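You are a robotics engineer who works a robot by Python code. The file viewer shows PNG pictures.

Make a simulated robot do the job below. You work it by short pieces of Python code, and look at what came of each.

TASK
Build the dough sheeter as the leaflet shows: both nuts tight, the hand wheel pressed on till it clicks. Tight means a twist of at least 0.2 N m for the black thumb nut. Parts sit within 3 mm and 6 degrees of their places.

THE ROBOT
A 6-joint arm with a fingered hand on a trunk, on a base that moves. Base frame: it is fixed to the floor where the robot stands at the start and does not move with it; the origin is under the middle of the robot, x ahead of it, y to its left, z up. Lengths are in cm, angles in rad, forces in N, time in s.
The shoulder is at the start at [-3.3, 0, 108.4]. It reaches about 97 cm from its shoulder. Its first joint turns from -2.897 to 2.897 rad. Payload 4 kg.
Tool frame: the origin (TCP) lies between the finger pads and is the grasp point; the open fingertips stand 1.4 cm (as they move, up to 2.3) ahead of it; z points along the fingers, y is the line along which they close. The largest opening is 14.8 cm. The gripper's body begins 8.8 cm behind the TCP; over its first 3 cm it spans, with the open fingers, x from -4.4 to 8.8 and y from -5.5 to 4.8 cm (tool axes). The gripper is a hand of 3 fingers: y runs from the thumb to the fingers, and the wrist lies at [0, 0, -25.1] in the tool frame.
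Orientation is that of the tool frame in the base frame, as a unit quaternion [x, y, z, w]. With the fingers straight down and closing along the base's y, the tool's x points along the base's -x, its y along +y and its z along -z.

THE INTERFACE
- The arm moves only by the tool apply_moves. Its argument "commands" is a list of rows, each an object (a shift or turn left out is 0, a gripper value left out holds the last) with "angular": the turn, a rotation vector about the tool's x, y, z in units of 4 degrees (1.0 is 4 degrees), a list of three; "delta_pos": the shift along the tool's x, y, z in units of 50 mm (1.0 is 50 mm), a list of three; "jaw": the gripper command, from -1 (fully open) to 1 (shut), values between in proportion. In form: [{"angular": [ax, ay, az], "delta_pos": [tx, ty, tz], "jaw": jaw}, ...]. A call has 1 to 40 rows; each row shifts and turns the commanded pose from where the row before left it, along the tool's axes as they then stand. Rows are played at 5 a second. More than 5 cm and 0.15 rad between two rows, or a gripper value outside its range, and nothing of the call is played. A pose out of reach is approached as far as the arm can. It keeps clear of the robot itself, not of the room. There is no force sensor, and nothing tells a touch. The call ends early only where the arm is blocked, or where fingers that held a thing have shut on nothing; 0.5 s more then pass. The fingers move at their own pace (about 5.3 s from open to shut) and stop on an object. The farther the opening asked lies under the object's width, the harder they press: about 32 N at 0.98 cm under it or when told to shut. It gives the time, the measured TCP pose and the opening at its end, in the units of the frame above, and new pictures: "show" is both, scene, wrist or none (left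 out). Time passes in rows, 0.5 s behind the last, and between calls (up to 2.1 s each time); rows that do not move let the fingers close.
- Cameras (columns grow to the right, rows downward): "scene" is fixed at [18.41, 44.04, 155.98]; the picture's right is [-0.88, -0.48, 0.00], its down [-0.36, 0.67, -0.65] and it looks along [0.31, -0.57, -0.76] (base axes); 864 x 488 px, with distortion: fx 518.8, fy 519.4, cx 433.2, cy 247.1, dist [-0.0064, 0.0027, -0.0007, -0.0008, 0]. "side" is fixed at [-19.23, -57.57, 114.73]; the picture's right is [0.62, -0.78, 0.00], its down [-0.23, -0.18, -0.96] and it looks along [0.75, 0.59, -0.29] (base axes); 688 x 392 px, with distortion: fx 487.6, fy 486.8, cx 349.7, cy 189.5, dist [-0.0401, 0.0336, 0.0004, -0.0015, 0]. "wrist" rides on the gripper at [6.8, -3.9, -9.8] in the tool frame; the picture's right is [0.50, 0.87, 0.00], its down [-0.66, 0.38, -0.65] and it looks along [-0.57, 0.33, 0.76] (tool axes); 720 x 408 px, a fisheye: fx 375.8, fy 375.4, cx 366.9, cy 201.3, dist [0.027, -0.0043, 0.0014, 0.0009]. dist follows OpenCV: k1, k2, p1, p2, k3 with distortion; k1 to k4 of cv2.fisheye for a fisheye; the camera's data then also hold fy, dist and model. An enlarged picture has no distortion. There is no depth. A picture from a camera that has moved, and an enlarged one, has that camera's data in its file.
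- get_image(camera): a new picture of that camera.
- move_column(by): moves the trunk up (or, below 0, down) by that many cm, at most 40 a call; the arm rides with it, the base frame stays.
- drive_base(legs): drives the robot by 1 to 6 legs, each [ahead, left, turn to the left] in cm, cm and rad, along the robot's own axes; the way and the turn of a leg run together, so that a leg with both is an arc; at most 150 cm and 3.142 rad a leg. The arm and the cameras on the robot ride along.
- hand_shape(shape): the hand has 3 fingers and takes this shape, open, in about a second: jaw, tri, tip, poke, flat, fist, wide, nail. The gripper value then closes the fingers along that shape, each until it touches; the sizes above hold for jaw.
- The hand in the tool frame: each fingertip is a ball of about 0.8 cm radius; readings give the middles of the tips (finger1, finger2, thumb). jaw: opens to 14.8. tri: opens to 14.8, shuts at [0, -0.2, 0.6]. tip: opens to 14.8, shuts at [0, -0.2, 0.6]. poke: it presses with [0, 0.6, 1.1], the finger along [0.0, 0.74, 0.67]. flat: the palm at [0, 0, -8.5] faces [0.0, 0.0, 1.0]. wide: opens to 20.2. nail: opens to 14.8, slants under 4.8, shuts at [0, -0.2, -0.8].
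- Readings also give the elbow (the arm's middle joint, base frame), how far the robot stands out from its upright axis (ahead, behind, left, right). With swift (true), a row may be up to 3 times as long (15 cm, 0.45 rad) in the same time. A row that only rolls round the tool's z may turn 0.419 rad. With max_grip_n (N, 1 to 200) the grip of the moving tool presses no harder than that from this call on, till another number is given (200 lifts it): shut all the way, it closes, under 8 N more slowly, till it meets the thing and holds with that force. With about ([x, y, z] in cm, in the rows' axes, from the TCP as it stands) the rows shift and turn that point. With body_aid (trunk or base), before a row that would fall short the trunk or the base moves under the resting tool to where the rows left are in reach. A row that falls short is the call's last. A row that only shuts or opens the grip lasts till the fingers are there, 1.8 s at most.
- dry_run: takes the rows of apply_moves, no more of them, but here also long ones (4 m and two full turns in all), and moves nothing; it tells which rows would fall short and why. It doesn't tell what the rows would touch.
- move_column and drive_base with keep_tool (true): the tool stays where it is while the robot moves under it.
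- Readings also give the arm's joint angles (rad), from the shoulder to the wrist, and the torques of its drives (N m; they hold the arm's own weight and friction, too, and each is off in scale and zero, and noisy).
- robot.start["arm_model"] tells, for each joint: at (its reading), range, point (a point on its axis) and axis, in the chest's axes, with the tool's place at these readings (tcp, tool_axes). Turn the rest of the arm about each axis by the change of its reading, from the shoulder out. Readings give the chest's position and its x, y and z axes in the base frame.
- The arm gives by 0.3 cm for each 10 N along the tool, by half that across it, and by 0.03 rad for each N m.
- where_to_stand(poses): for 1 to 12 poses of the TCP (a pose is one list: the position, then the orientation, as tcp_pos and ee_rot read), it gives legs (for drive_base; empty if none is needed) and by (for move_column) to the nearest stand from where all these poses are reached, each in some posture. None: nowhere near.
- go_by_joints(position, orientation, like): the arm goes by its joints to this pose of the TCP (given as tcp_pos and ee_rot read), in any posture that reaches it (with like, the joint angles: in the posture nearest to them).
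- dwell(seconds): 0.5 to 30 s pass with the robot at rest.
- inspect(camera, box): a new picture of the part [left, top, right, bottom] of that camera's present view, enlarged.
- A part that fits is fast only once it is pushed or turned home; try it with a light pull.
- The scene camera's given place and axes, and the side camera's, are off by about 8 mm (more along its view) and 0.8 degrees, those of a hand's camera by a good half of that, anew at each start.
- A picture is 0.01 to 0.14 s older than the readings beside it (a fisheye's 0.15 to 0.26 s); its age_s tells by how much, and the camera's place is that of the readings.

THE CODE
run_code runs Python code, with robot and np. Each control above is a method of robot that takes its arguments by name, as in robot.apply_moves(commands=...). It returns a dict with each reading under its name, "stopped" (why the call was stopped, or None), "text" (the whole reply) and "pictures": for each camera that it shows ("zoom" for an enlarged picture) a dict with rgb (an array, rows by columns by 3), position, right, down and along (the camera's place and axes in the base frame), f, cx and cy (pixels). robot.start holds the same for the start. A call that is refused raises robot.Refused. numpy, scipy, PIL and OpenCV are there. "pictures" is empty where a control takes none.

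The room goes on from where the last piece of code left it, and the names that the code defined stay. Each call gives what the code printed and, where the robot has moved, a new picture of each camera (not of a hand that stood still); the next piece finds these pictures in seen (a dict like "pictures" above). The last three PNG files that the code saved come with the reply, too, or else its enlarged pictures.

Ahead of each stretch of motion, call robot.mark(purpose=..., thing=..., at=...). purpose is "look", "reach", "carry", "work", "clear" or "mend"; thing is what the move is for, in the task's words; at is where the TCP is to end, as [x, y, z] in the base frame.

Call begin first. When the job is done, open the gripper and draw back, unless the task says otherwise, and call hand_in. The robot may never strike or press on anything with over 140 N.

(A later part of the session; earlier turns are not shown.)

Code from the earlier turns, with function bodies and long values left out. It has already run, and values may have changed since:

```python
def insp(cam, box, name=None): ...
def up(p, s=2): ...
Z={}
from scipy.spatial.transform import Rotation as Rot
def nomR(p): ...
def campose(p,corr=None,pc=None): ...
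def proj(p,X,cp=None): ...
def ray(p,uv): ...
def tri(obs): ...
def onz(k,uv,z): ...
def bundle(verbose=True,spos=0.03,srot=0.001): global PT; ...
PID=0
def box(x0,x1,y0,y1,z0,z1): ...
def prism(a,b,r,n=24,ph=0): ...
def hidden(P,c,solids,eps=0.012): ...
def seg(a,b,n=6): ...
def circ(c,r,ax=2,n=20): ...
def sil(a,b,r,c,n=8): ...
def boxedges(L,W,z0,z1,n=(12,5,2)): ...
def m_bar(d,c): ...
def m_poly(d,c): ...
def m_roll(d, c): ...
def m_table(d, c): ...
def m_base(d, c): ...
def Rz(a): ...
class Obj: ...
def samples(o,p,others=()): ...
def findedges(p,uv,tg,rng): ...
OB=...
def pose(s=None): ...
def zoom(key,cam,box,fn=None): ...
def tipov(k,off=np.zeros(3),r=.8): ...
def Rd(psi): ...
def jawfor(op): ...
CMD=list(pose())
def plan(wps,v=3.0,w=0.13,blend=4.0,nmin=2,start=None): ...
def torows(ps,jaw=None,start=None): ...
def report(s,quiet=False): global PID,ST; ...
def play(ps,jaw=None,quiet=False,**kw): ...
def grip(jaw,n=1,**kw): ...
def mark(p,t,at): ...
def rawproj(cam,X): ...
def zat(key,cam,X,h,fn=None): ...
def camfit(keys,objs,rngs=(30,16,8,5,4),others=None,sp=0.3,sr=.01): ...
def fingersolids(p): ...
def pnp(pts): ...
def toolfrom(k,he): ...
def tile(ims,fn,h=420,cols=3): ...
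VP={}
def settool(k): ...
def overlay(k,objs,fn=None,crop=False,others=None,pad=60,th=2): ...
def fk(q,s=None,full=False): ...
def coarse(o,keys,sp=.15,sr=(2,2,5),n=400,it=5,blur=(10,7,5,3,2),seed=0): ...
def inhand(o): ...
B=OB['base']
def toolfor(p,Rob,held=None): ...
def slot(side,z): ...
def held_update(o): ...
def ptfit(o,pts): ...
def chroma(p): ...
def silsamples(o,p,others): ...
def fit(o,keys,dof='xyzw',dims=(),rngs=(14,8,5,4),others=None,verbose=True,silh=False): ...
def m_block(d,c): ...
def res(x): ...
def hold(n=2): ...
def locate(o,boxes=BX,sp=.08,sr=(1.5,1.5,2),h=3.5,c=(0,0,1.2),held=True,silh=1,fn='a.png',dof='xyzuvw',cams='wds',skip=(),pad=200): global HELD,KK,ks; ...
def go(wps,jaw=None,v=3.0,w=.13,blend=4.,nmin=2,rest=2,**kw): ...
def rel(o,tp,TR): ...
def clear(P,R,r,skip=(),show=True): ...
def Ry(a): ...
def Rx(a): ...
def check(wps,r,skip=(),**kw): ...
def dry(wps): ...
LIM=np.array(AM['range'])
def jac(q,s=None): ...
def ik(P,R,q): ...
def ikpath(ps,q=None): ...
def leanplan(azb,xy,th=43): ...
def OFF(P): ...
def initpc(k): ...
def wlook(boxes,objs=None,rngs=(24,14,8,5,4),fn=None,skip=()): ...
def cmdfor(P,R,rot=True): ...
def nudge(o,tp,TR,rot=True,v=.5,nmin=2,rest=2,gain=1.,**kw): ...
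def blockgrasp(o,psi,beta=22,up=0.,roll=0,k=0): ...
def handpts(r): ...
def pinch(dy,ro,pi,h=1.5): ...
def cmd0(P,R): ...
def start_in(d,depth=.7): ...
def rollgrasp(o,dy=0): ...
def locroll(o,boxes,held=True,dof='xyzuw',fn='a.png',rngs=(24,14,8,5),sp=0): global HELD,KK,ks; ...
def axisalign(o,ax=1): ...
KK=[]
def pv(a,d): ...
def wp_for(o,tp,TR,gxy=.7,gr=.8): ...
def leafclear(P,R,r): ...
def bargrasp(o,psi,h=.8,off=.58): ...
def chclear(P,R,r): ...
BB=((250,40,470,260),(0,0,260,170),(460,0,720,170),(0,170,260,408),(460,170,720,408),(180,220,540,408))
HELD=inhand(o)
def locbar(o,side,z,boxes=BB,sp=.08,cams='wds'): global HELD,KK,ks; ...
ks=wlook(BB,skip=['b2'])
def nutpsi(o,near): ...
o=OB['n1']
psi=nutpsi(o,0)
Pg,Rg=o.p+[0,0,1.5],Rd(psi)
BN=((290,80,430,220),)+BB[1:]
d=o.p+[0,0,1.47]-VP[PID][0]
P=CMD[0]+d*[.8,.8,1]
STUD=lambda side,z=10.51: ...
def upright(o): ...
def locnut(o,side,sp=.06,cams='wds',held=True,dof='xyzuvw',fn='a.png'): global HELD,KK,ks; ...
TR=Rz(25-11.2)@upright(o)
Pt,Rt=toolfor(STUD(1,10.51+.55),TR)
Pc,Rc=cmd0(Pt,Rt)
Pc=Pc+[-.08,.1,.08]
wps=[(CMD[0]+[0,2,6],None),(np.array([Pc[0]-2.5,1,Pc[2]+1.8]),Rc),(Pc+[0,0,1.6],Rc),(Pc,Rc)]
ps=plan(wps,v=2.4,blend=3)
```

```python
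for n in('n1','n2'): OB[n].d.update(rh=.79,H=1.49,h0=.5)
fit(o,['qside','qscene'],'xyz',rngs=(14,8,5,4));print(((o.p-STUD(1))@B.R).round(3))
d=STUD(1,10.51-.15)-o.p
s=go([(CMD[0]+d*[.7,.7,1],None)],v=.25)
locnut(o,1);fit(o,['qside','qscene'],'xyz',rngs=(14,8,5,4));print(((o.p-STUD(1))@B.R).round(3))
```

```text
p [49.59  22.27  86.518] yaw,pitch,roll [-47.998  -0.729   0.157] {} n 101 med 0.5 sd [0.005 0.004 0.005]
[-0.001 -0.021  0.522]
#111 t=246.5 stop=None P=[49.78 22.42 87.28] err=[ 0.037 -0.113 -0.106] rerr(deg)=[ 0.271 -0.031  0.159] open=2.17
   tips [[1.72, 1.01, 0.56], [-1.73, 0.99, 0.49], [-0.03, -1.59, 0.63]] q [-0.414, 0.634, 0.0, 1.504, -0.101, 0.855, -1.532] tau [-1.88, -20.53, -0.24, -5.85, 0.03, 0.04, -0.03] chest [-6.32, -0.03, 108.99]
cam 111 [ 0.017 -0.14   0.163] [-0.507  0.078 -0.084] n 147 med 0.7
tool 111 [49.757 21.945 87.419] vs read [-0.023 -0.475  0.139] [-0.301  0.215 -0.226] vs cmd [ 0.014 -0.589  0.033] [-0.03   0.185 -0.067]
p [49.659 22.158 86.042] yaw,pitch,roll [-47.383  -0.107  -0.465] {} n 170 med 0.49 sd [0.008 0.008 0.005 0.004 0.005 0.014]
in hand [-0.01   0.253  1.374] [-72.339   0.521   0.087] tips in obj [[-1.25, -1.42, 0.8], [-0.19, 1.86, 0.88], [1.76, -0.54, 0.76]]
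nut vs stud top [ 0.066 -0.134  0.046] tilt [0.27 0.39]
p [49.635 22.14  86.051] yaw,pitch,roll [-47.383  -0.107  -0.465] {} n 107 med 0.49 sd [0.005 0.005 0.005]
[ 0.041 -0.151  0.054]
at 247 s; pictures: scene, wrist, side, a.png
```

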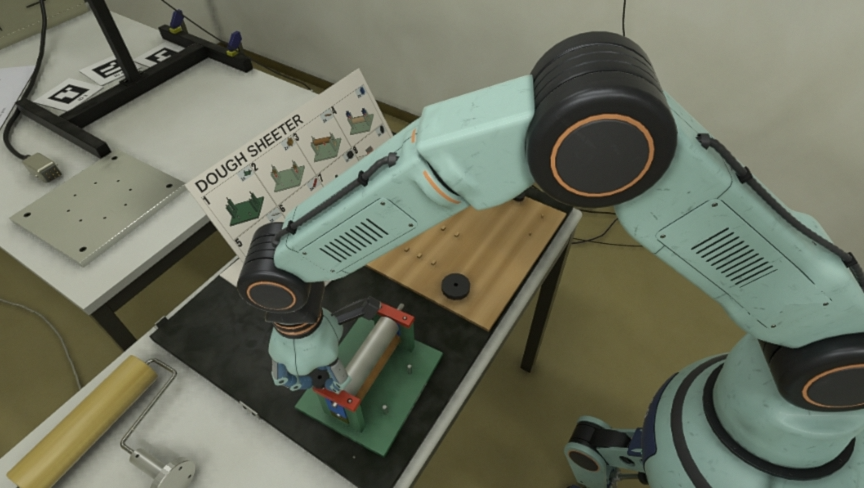

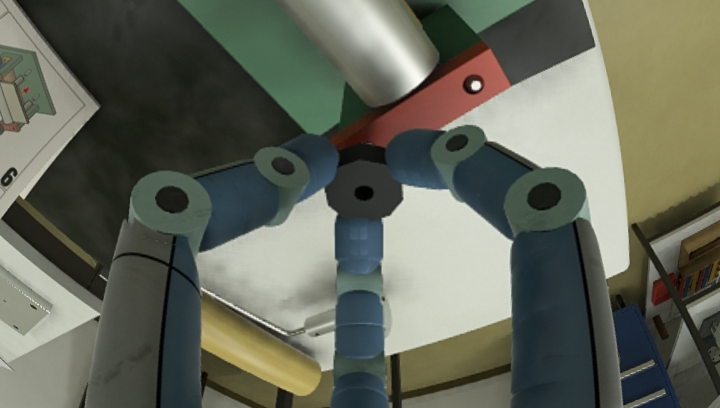

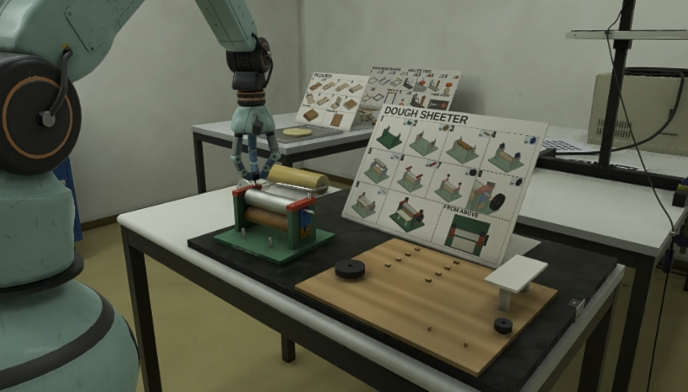

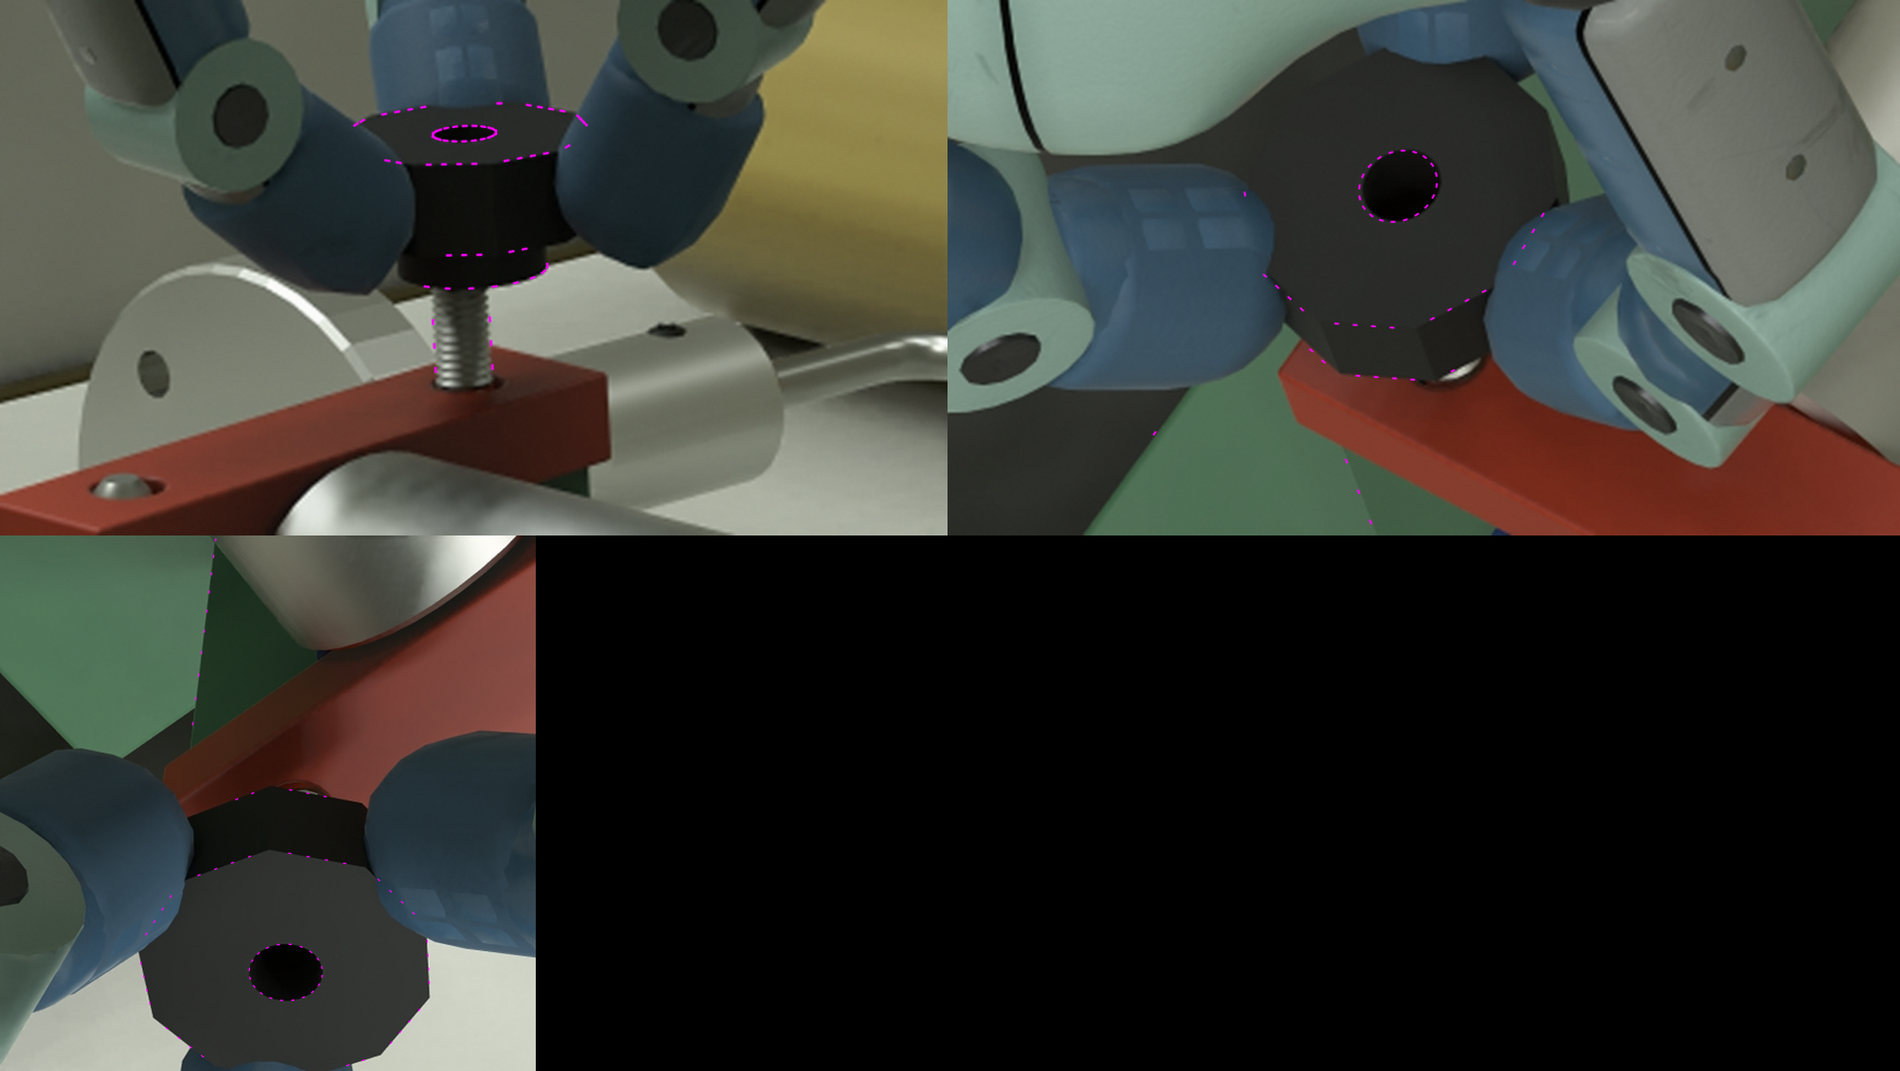

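```python
def locnut2(o,side,**kw):
    global HELD
    locnut(o,side,**kw);fit(o,['qside','qscene'],'xyz',rngs=(14,8,5,4),verbose=False);print('fixed cams:',((o.p-STUD(side))@B.R).round(3))
d=STUD(1,10.51-.1)-o.p
s=go([(CMD[0]+d*[.75,.75,.2],None),(CMD[0]+d*[.75,.75,1],None)],v=.15,blend=.02)
locnut2(o,1)
```

```text
#112 t=247.9 stop=None P=[49.72 22.51 87.13] err=[ 0.011 -0.136 -0.102] rerr(deg)=[ 0.271 -0.031  0.159] open=2.16
   tips [[1.72, 1.01, 0.56], [-1.73, 0.99, 0.49], [-0.03, -1.59, 0.63]] q [-0.415, 0.639, 0.0, 1.503, -0.101, 0.853, -1.532] tau [-1.9, -20.89, -0.01, -5.8, -0.16, -0.1, -0.01] chest [-6.32, -0.02, 108.99]
cam 112 [ 0.003 -0.273  0.132] [-0.282  0.172 -0.009] n 134 med 0.51
tool 112 [49.757 22.01  87.228] vs read [ 0.037 -0.5    0.098] [-0.126  0.195 -0.232] vs cmd [ 0.049 -0.636 -0.004] [ 0.145  0.164 -0.073]
p [49.657 22.278 85.809] yaw,pitch,roll [-47.323   0.857  -0.256] {} n 164 med 0.49 sd [0.009 0.008 0.005 0.004 0.005 0.015]
in hand [-0.028  0.301  1.416] [-72.265   1.37    0.163] tips in obj [[-1.23, -1.45, 0.83], [-0.16, 1.83, 0.92], [1.78, -0.57, 0.83]]
nut vs stud top [ 0.067 -0.014 -0.188] tilt [ 0.77 -0.46]
fixed cams: [ 0.024 -0.033 -0.18 ]
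at 248 s; pictures: scene, wrist, side, a.png
```

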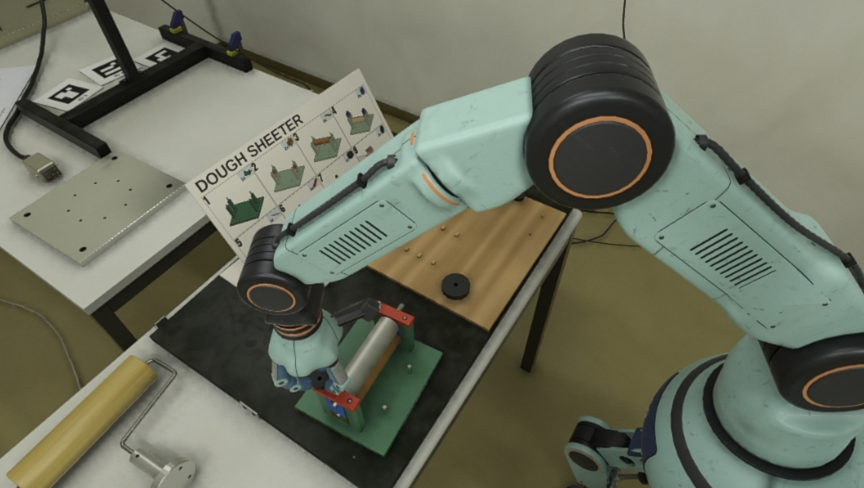

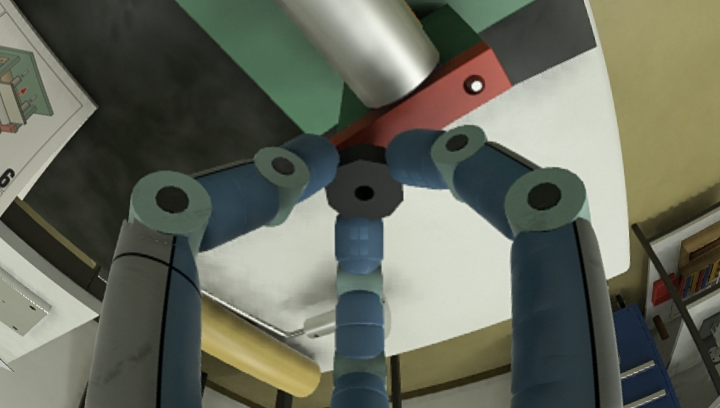

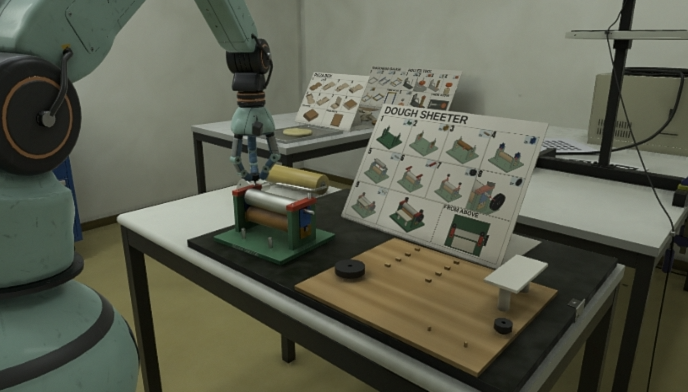

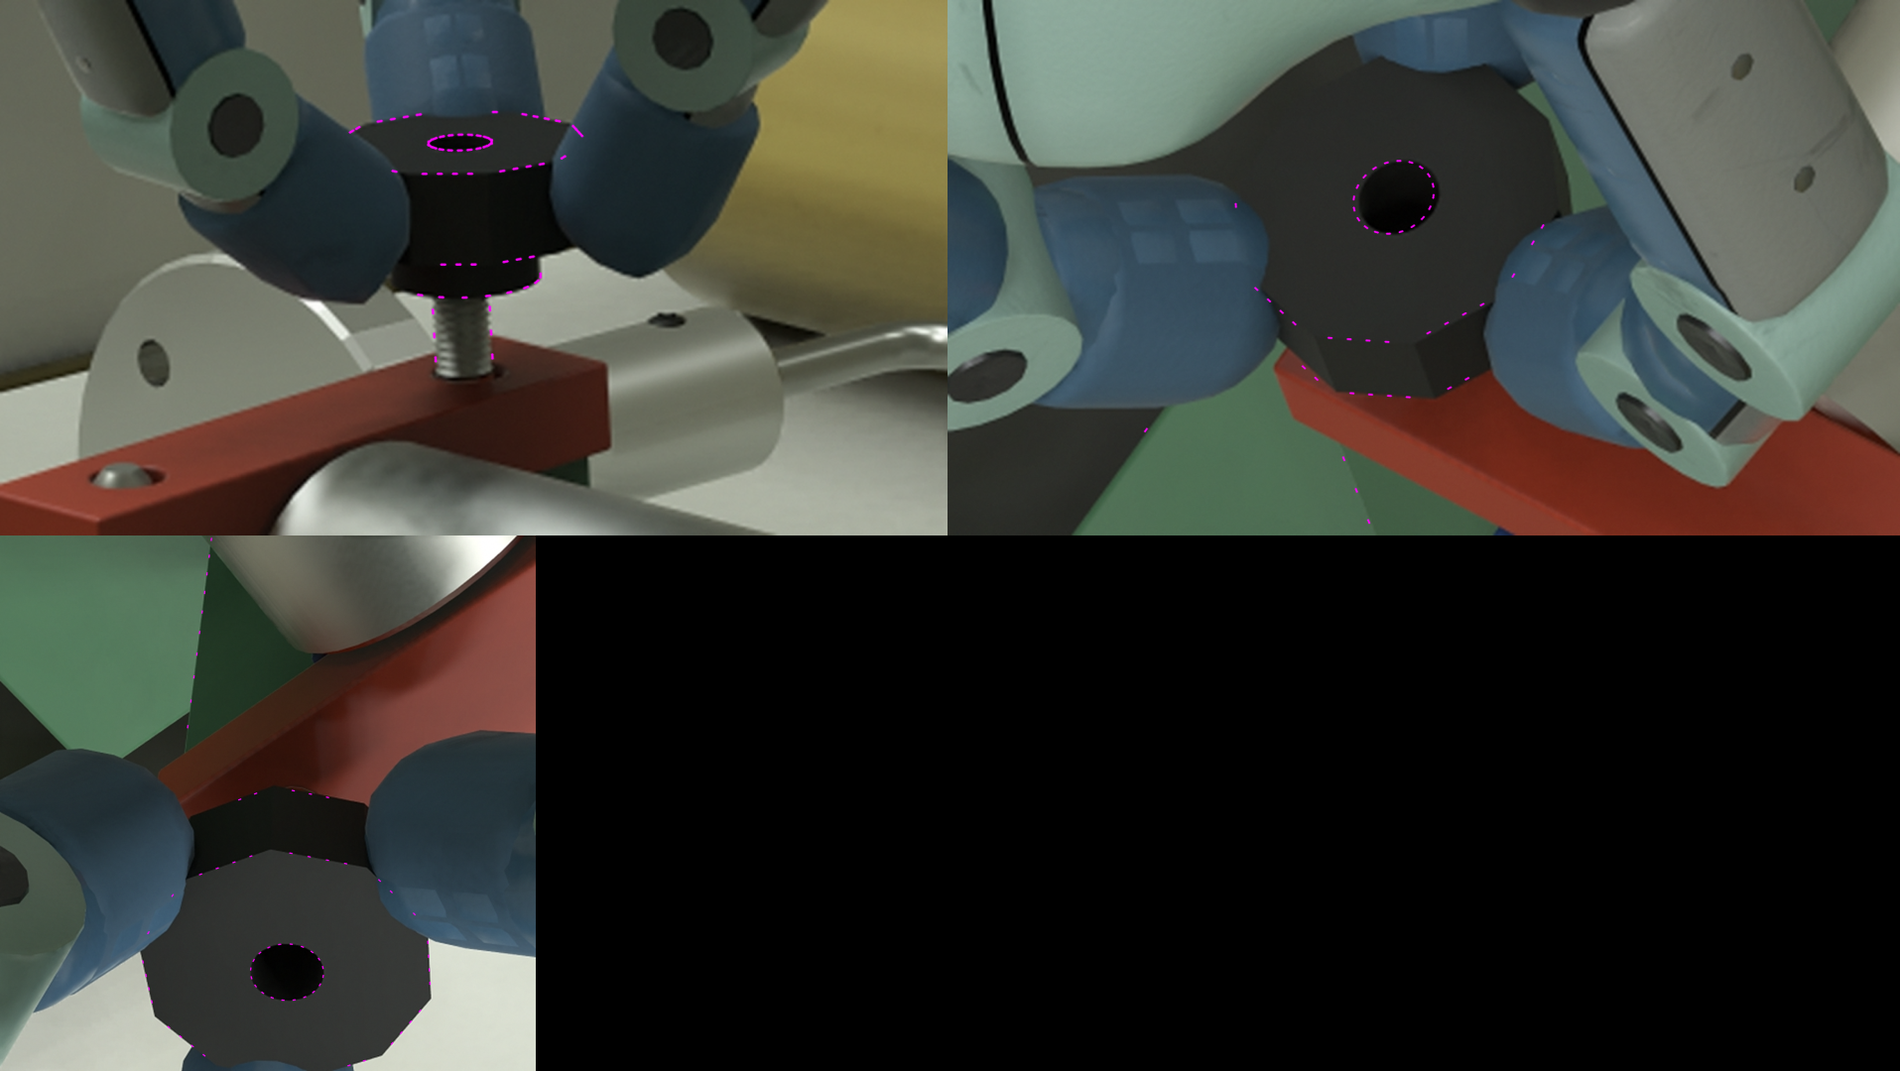

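```python
s=go([(CMD[0]+[-.02,.02,-.3],None)],v=.15)
locnut2(o,1)
```

```text
#113 t=249.3 stop=None P=[49.84 22.62 86.73] err=[ 0.151 -0.046 -0.202] rerr(deg)=[ 0.271 -0.031  0.159] open=2.16
   tips [[1.72, 1.01, 0.56], [-1.73, 0.99, 0.49], [-0.03, -1.59, 0.63]] q [-0.415, 0.644, 0.0, 1.504, -0.101, 0.846, -1.531] tau [-1.79, -20.95, 0.35, -6.08, 0.01, 0.05, 0.0] chest [-6.32, -0.03, 108.99]
cam 113 [-0.07  -0.266  0.135] [-0.238  0.016 -0.032] n 130 med 0.63
tool 113 [49.745 22.045 86.911] vs read [-0.095 -0.575  0.181] [-0.139  0.193 -0.237] vs cmd [ 0.057 -0.621 -0.022] [ 0.132  0.162 -0.078]
p [49.659 22.283 85.496] yaw,pitch,roll [-47.237  -0.013  -0.204] {} n 161 med 0.49 sd [0.009 0.008 0.005 0.004 0.006 0.014]
in hand [-0.028  0.268  1.412] [-72.182   0.51    0.222] tips in obj [[-1.25, -1.43, 0.85], [-0.17, 1.84, 0.91], [1.76, -0.56, 0.8]]
nut vs stud top [ 0.069 -0.009 -0.5  ] tilt [0.14 0.15]
fixed cams: [ 0.034 -0.032 -0.493]
at 249 s; pictures: scene, wrist, side, a.png
```

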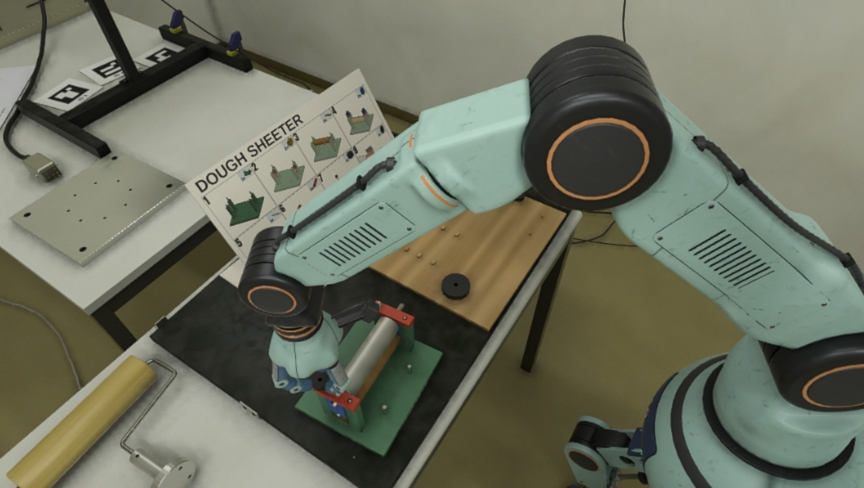

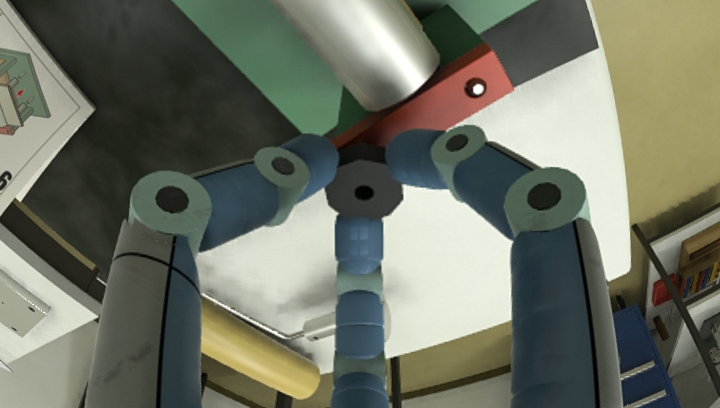

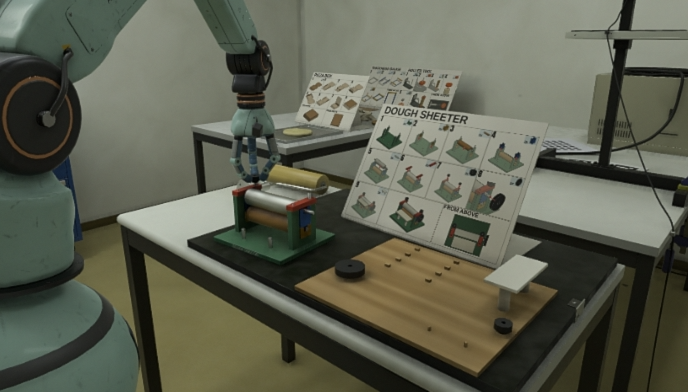

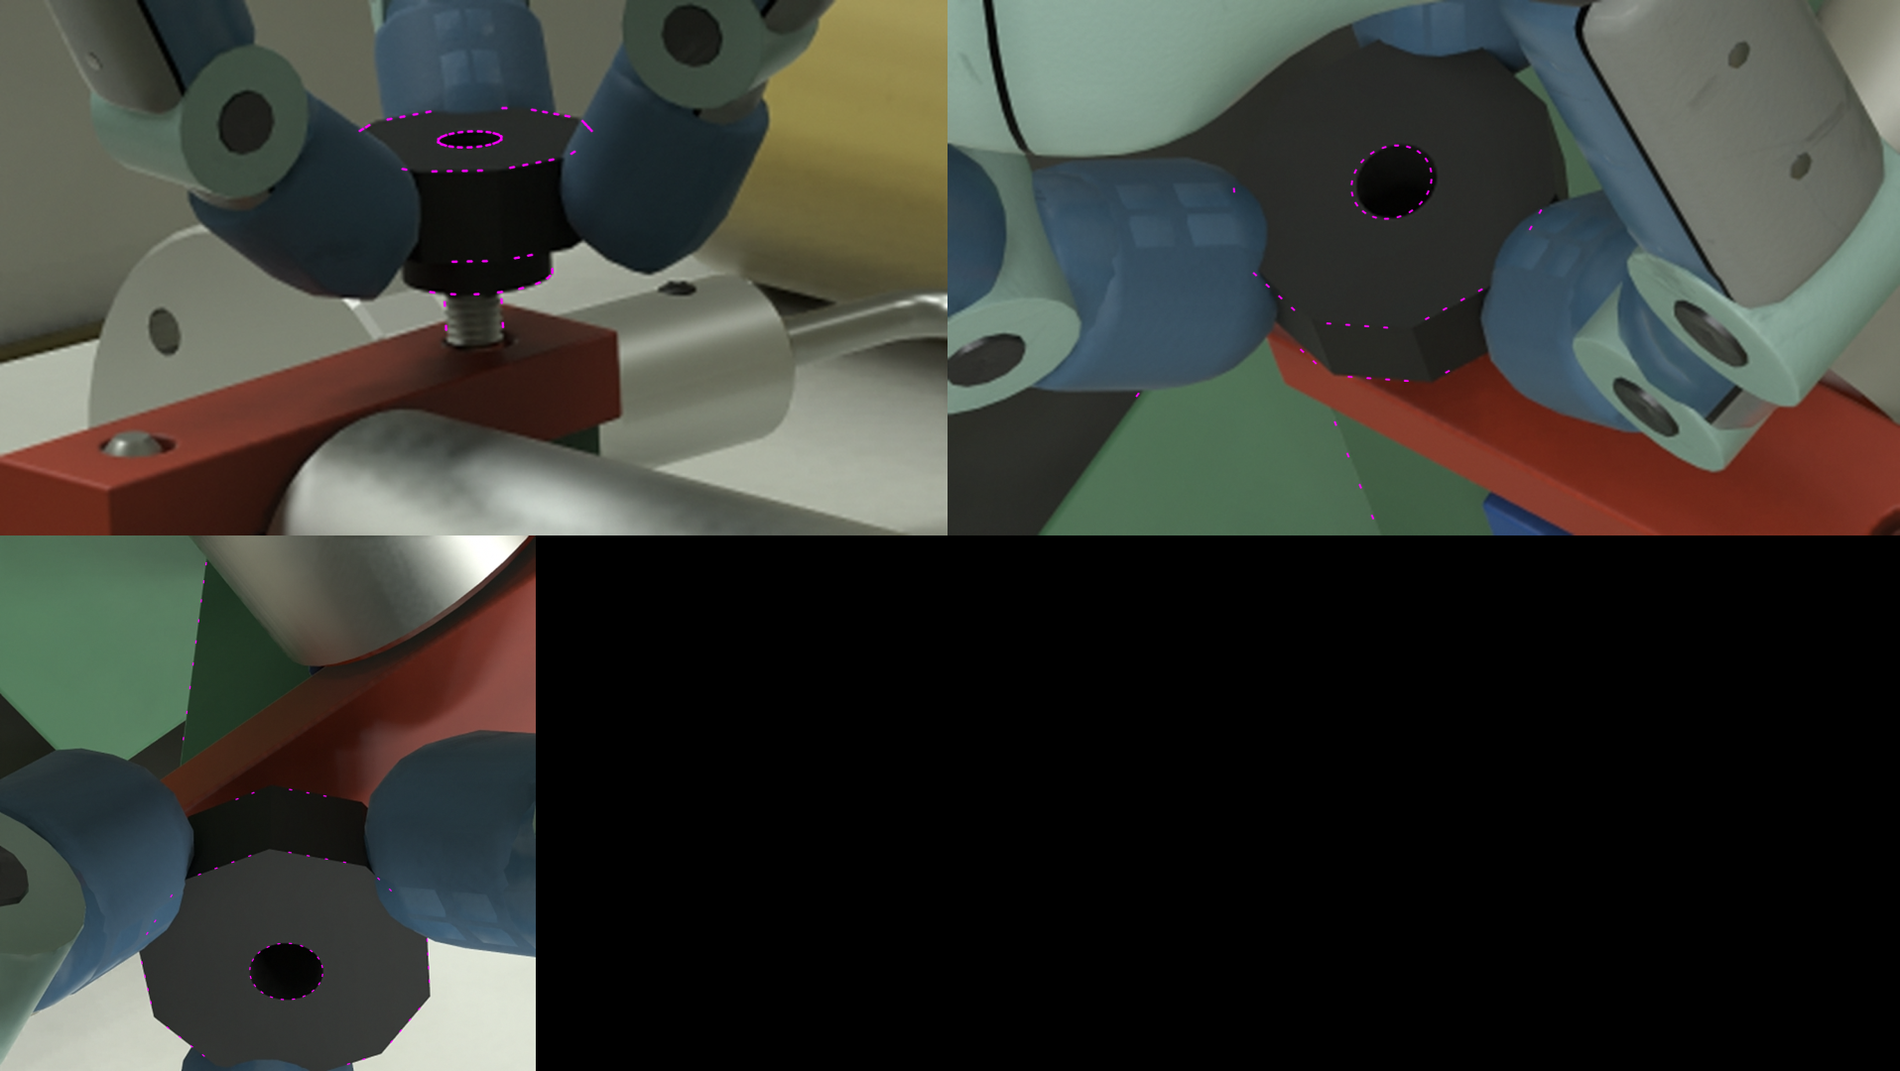

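```python
s=go([(CMD[0]+[-.02,.02,-.45],None)],v=.2)
locnut2(o,1)
```

```text
#114 t=250.8 stop=None P=[49.84 22.63 86.22] err=[ 0.171 -0.056 -0.262] rerr(deg)=[ 0.271 -0.031  0.159] open=2.12
   tips [[1.66, 0.96, 0.49], [-1.61, 0.97, 0.52], [-0.01, -1.72, 0.62]] q [-0.415, 0.653, 0.0, 1.504, -0.103, 0.84, -1.529] tau [-0.91, -21.55, 0.09, -6.66, -0.26, -0.32, -0.08] chest [-6.34, -0.02, 108.99]
cam 114 [-0.041 -0.302  0.158] [-0.183 -0.013  0.065] n 124 med 0.49
tool 114 [49.714 22.113 86.467] vs read [-0.126 -0.517  0.247] [-0.102  0.201 -0.251] vs cmd [ 0.045 -0.573 -0.015] [ 0.169  0.17  -0.092]
p [49.609 22.315 85.046] yaw,pitch,roll [-46.306   0.056   0.149] {} n 157 med 0.45 sd [0.009 0.007 0.005 0.004 0.006 0.014]
in hand [0.004 0.242 1.418] [-71.236   0.54    0.565] tips in obj [[-1.22, -1.33, 0.93], [-0.18, 1.77, 0.88], [1.85, -0.61, 0.82]]
nut vs stud top [ 0.02   0.024 -0.95 ] tilt [-0.07 -0.14]
fixed cams: [-0.016  0.009 -0.943]
at 251 s; pictures: scene, wrist, side, a.png
```

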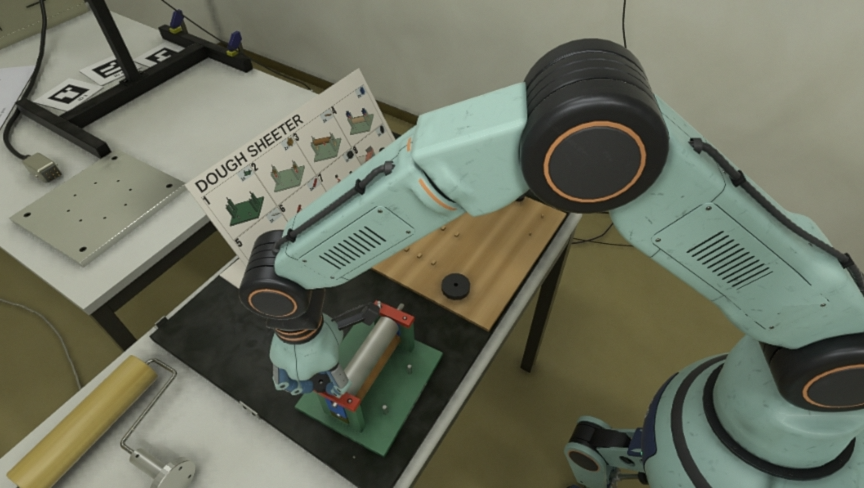

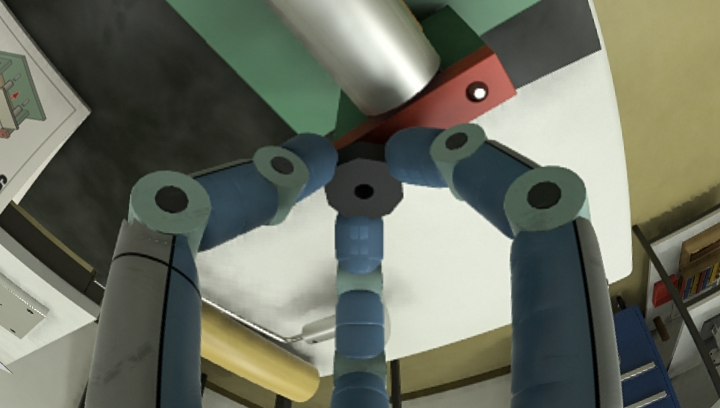

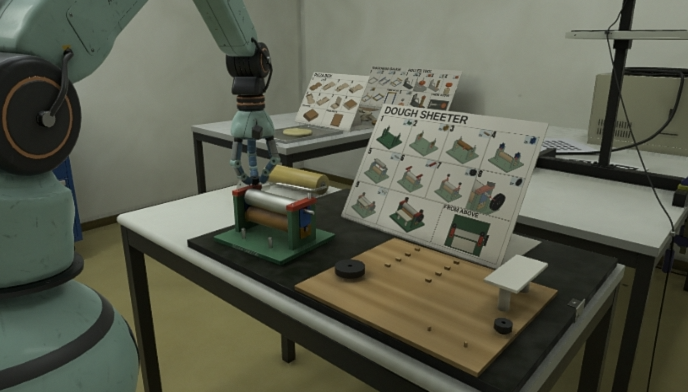

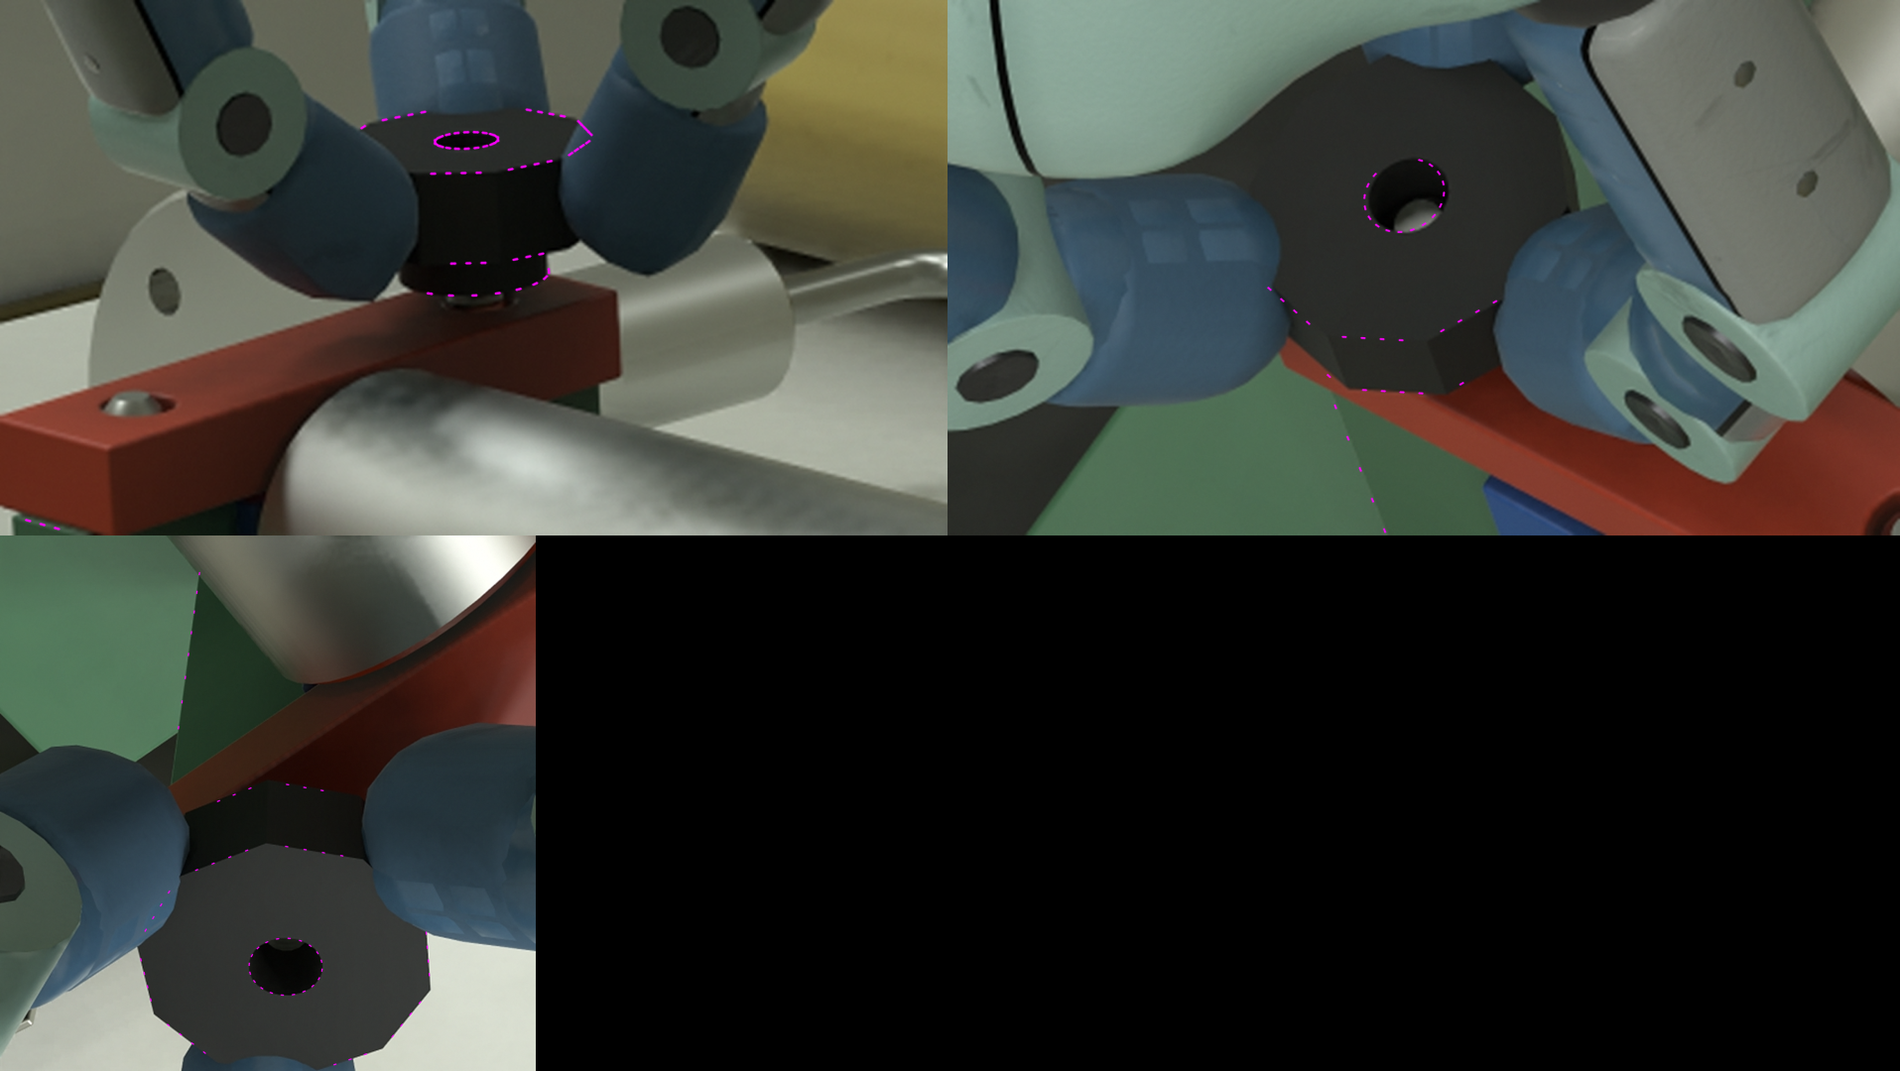

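```python
def roll(ang,ecc=(0,.28),rate=.38,jaw=None,rest=2,quiet=False,**kw):
    N=2
    while True:
        k=np.arange(N);sp=np.minimum(1,np.minimum(k+1,N-k)/2.)
        if sp.sum()*rate>=abs(ang): break
        N+=1
    rows=[{'angular':[0,0,float(np.degrees(a)/4)]} for a in sp/sp.sum()*ang]+[{'angular':[0,0,0]} for _ in range(rest)]
    for i,r in enumerate(rows):
        j=jaw(i,N) if callable(jaw) else jaw
        if j is not None: r['jaw']=float(j)
    e=np.array([ecc[0],ecc[1],0.])
    s=robot.apply_moves(commands=rows,about=e.tolist(),**kw)
    Rn=CMD[1]@Rz(np.degrees(ang));CMD[0]=CMD[0]+CMD[1]@e-Rn@e;CMD[1]=Rn;report(s,quiet)
    if s['stopped']: print(s['text'])
    return s
mark('work','black thumb nut',CMD[0]+[0,0,-.3])
s=play([(CMD[0]+[-.03,-.02,-.06],CMD[1]),(CMD[0]+[-.04,-.03,-.12],CMD[1])])
s=roll(4.19)
locnut2(o,1)
```

```text
#115 t=251.4 stop=None P=[49.83 22.62 86.21] err=[ 0.201 -0.036 -0.152] rerr(deg)=[ 0.271 -0.031  0.159] open=2.1
   tips [[1.67, 1.02, 0.64], [-1.61, 0.97, 0.52], [0.05, -1.57, 0.62]] q [-0.415, 0.653, 0.0, 1.504, -0.103, 0.838, -1.529] tau [-1.77, -19.74, 0.27, -5.71, -0.22, -0.29, 0.03] chest [-6.34, -0.03, 108.99]
#116 t=254.5 stop=None P=[49.65 23.03 86.21] err=[-0.021 -0.109 -0.145] rerr(deg)=[ 0.196 -0.206 -0.228] open=2.03
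   tips [[1.66, 0.85, 0.55], [-1.63, 1.0, 0.64], [0.05, -1.57, 0.62]] q [-0.422, 0.656, 0.0, 1.497, -0.105, 0.841, 2.674] tau [-2.31, -18.31, 0.23, -4.61, 0.28, 0.26, -0.03] chest [-6.32, -0.04, 108.99]
cam 116 [-0.111 -0.613  0.208] [ 0.054 -0.059  0.531] n 670 med 0.7
tool 116 [49.693 22.502 86.358] vs read [ 0.043 -0.528  0.148] [-0.095  0.151  0.509] vs cmd [ 0.022 -0.637  0.003] [ 0.102 -0.053  0.281]
p [49.581 22.283 84.983] yaw,pitch,roll [74.846  0.01   0.06 ] {} n 151 med 0.41 sd [0.008 0.007 0.004 0.005 0.004 0.013]
in hand [0.018 0.233 1.378] [-70.39   -0.6     0.496] tips in obj [[-1.12, -1.33, 0.85], [-0.16, 1.82, 0.72], [1.7, -0.63, 0.75]]
nut vs stud top [-0.009 -0.007 -1.013] tilt [ 0.06 -0.01]
fixed cams: [-0.017  0.007 -1.014]
at 255 s; pictures: scene, wrist, side, a.png
```

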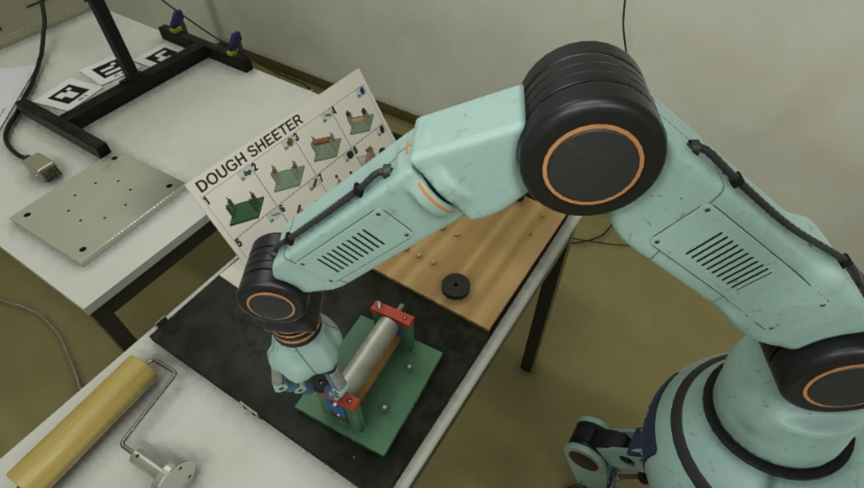

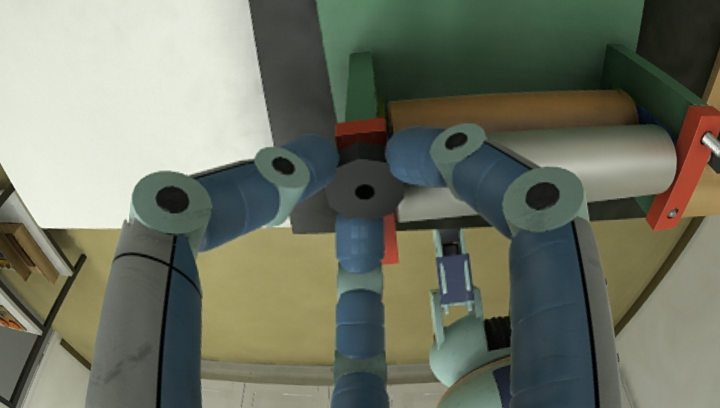

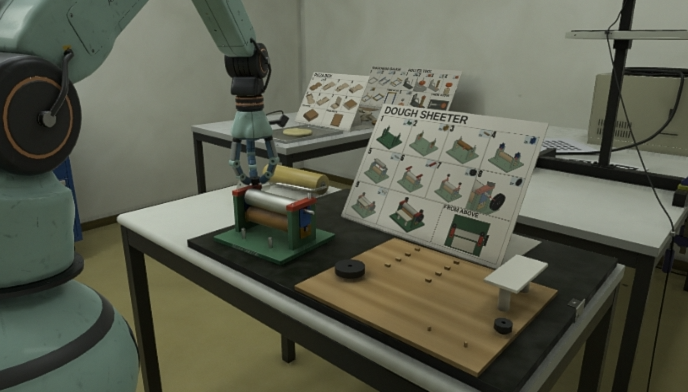

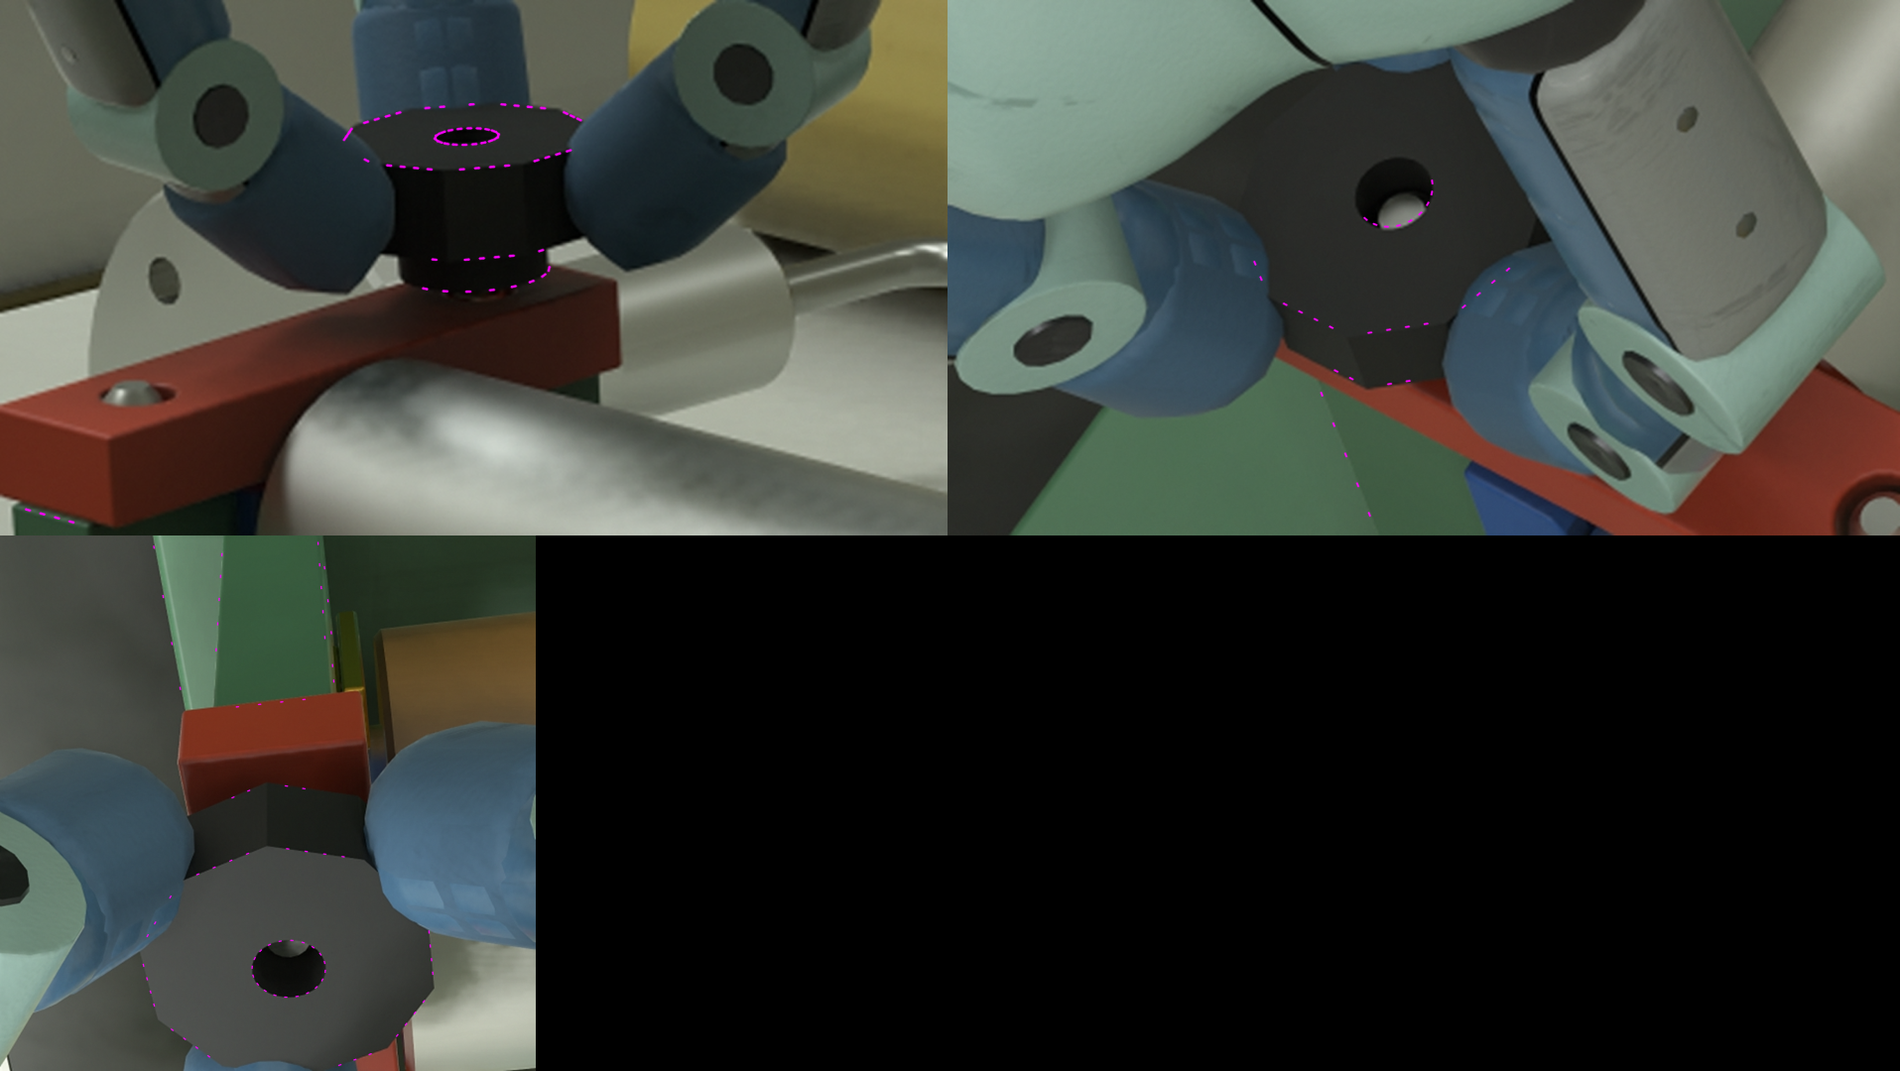

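```python
print(LIM[6])
def rollrows(ang,rate=.4):
    N=2
    while True:
        k=np.arange(N);sp=np.minimum(1,np.minimum(k+1,N-k)/2.)
        if sp.sum()*rate>=abs(ang): break
        N+=1
    return [{'angular':[0,0,float(np.degrees(a)/4)]} for a in sp/sp.sum()*ang]
def dorows(rows,ecc=(0,.26),quiet=False,**kw):
    assert len(rows)<=40,len(rows)
    e=np.array([ecc[0],ecc[1],0.]);ang=sum(r.get('angular',[0,0,0])[2] for r in rows)*4
    s=robot.apply_moves(commands=rows,about=e.tolist(),**kw)
    Rn=CMD[1]@Rz(ang);CMD[0]=CMD[0]+CMD[1]@e-Rn@e;CMD[1]=Rn;report(s,quiet)
    if s['stopped']: print(s['text'])
    return s
ZR=lambda n,**k:[dict(angular=[0,0,0],**k) for _ in range(n)]
def stroke(back,fwd,**kw):
    return dorows(ZR(1,jaw=jawfor(3.7))+rollrows(-back)+ZR(2,jaw=1)+(rollrows(fwd) if fwd else [])+ZR(2),**kw)
s=stroke(5.55,5.73)
o.p=STUD(1,10.51-1.1);o.R=Rz(-np.degrees(5.73))@o.R
locnut2(o,1,held=False)
```

```text
[-3.002  3.002]
#117 t=263.7 stop=None P=[49.83 23.08 85.95] err=[ 0.123 -0.029 -0.406] rerr(deg)=[ 0.056 -0.105 -0.179] open=2.05
   tips [[1.73, 0.99, 0.51], [-1.65, 1.08, 0.47], [0.05, -1.57, 0.62]] q [-0.422, 0.661, 0.0, 1.492, -0.108, 0.843, 2.855] tau [-2.87, -21.49, -0.02, -5.93, 0.22, 0.03, 0.01] chest [-6.3, -0.04, 109.0]
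cam 117 [-0.292 -0.455  0.14 ] [ 0.035 -0.005  0.355] n 533 med 0.99
tool 117 [49.735 22.547 86.205] vs read [-0.095 -0.533  0.255] [-0.192  0.197  0.237] vs cmd [ 0.029 -0.562 -0.151] [-0.136  0.092  0.057]
p [49.573 22.305 84.9  ] yaw,pitch,roll [107.89    0.153  -0.14 ] {} n 149 med 0.82 sd [0.01  0.01  0.004 0.006 0.005 0.015]
in hand [0.04  0.272 1.309] [-26.808  -0.778  -0.322] tips in obj [[-1.82, -0.13, 0.82], [1.16, 1.48, 0.83], [0.83, -1.65, 0.67]]
nut vs stud top [-0.016  0.015 -1.097] tilt [-0.18  0.1 ]
fixed cams: [-0.008  0.001 -1.102]
at 264 s; pictures: scene, wrist, side, a.png
```

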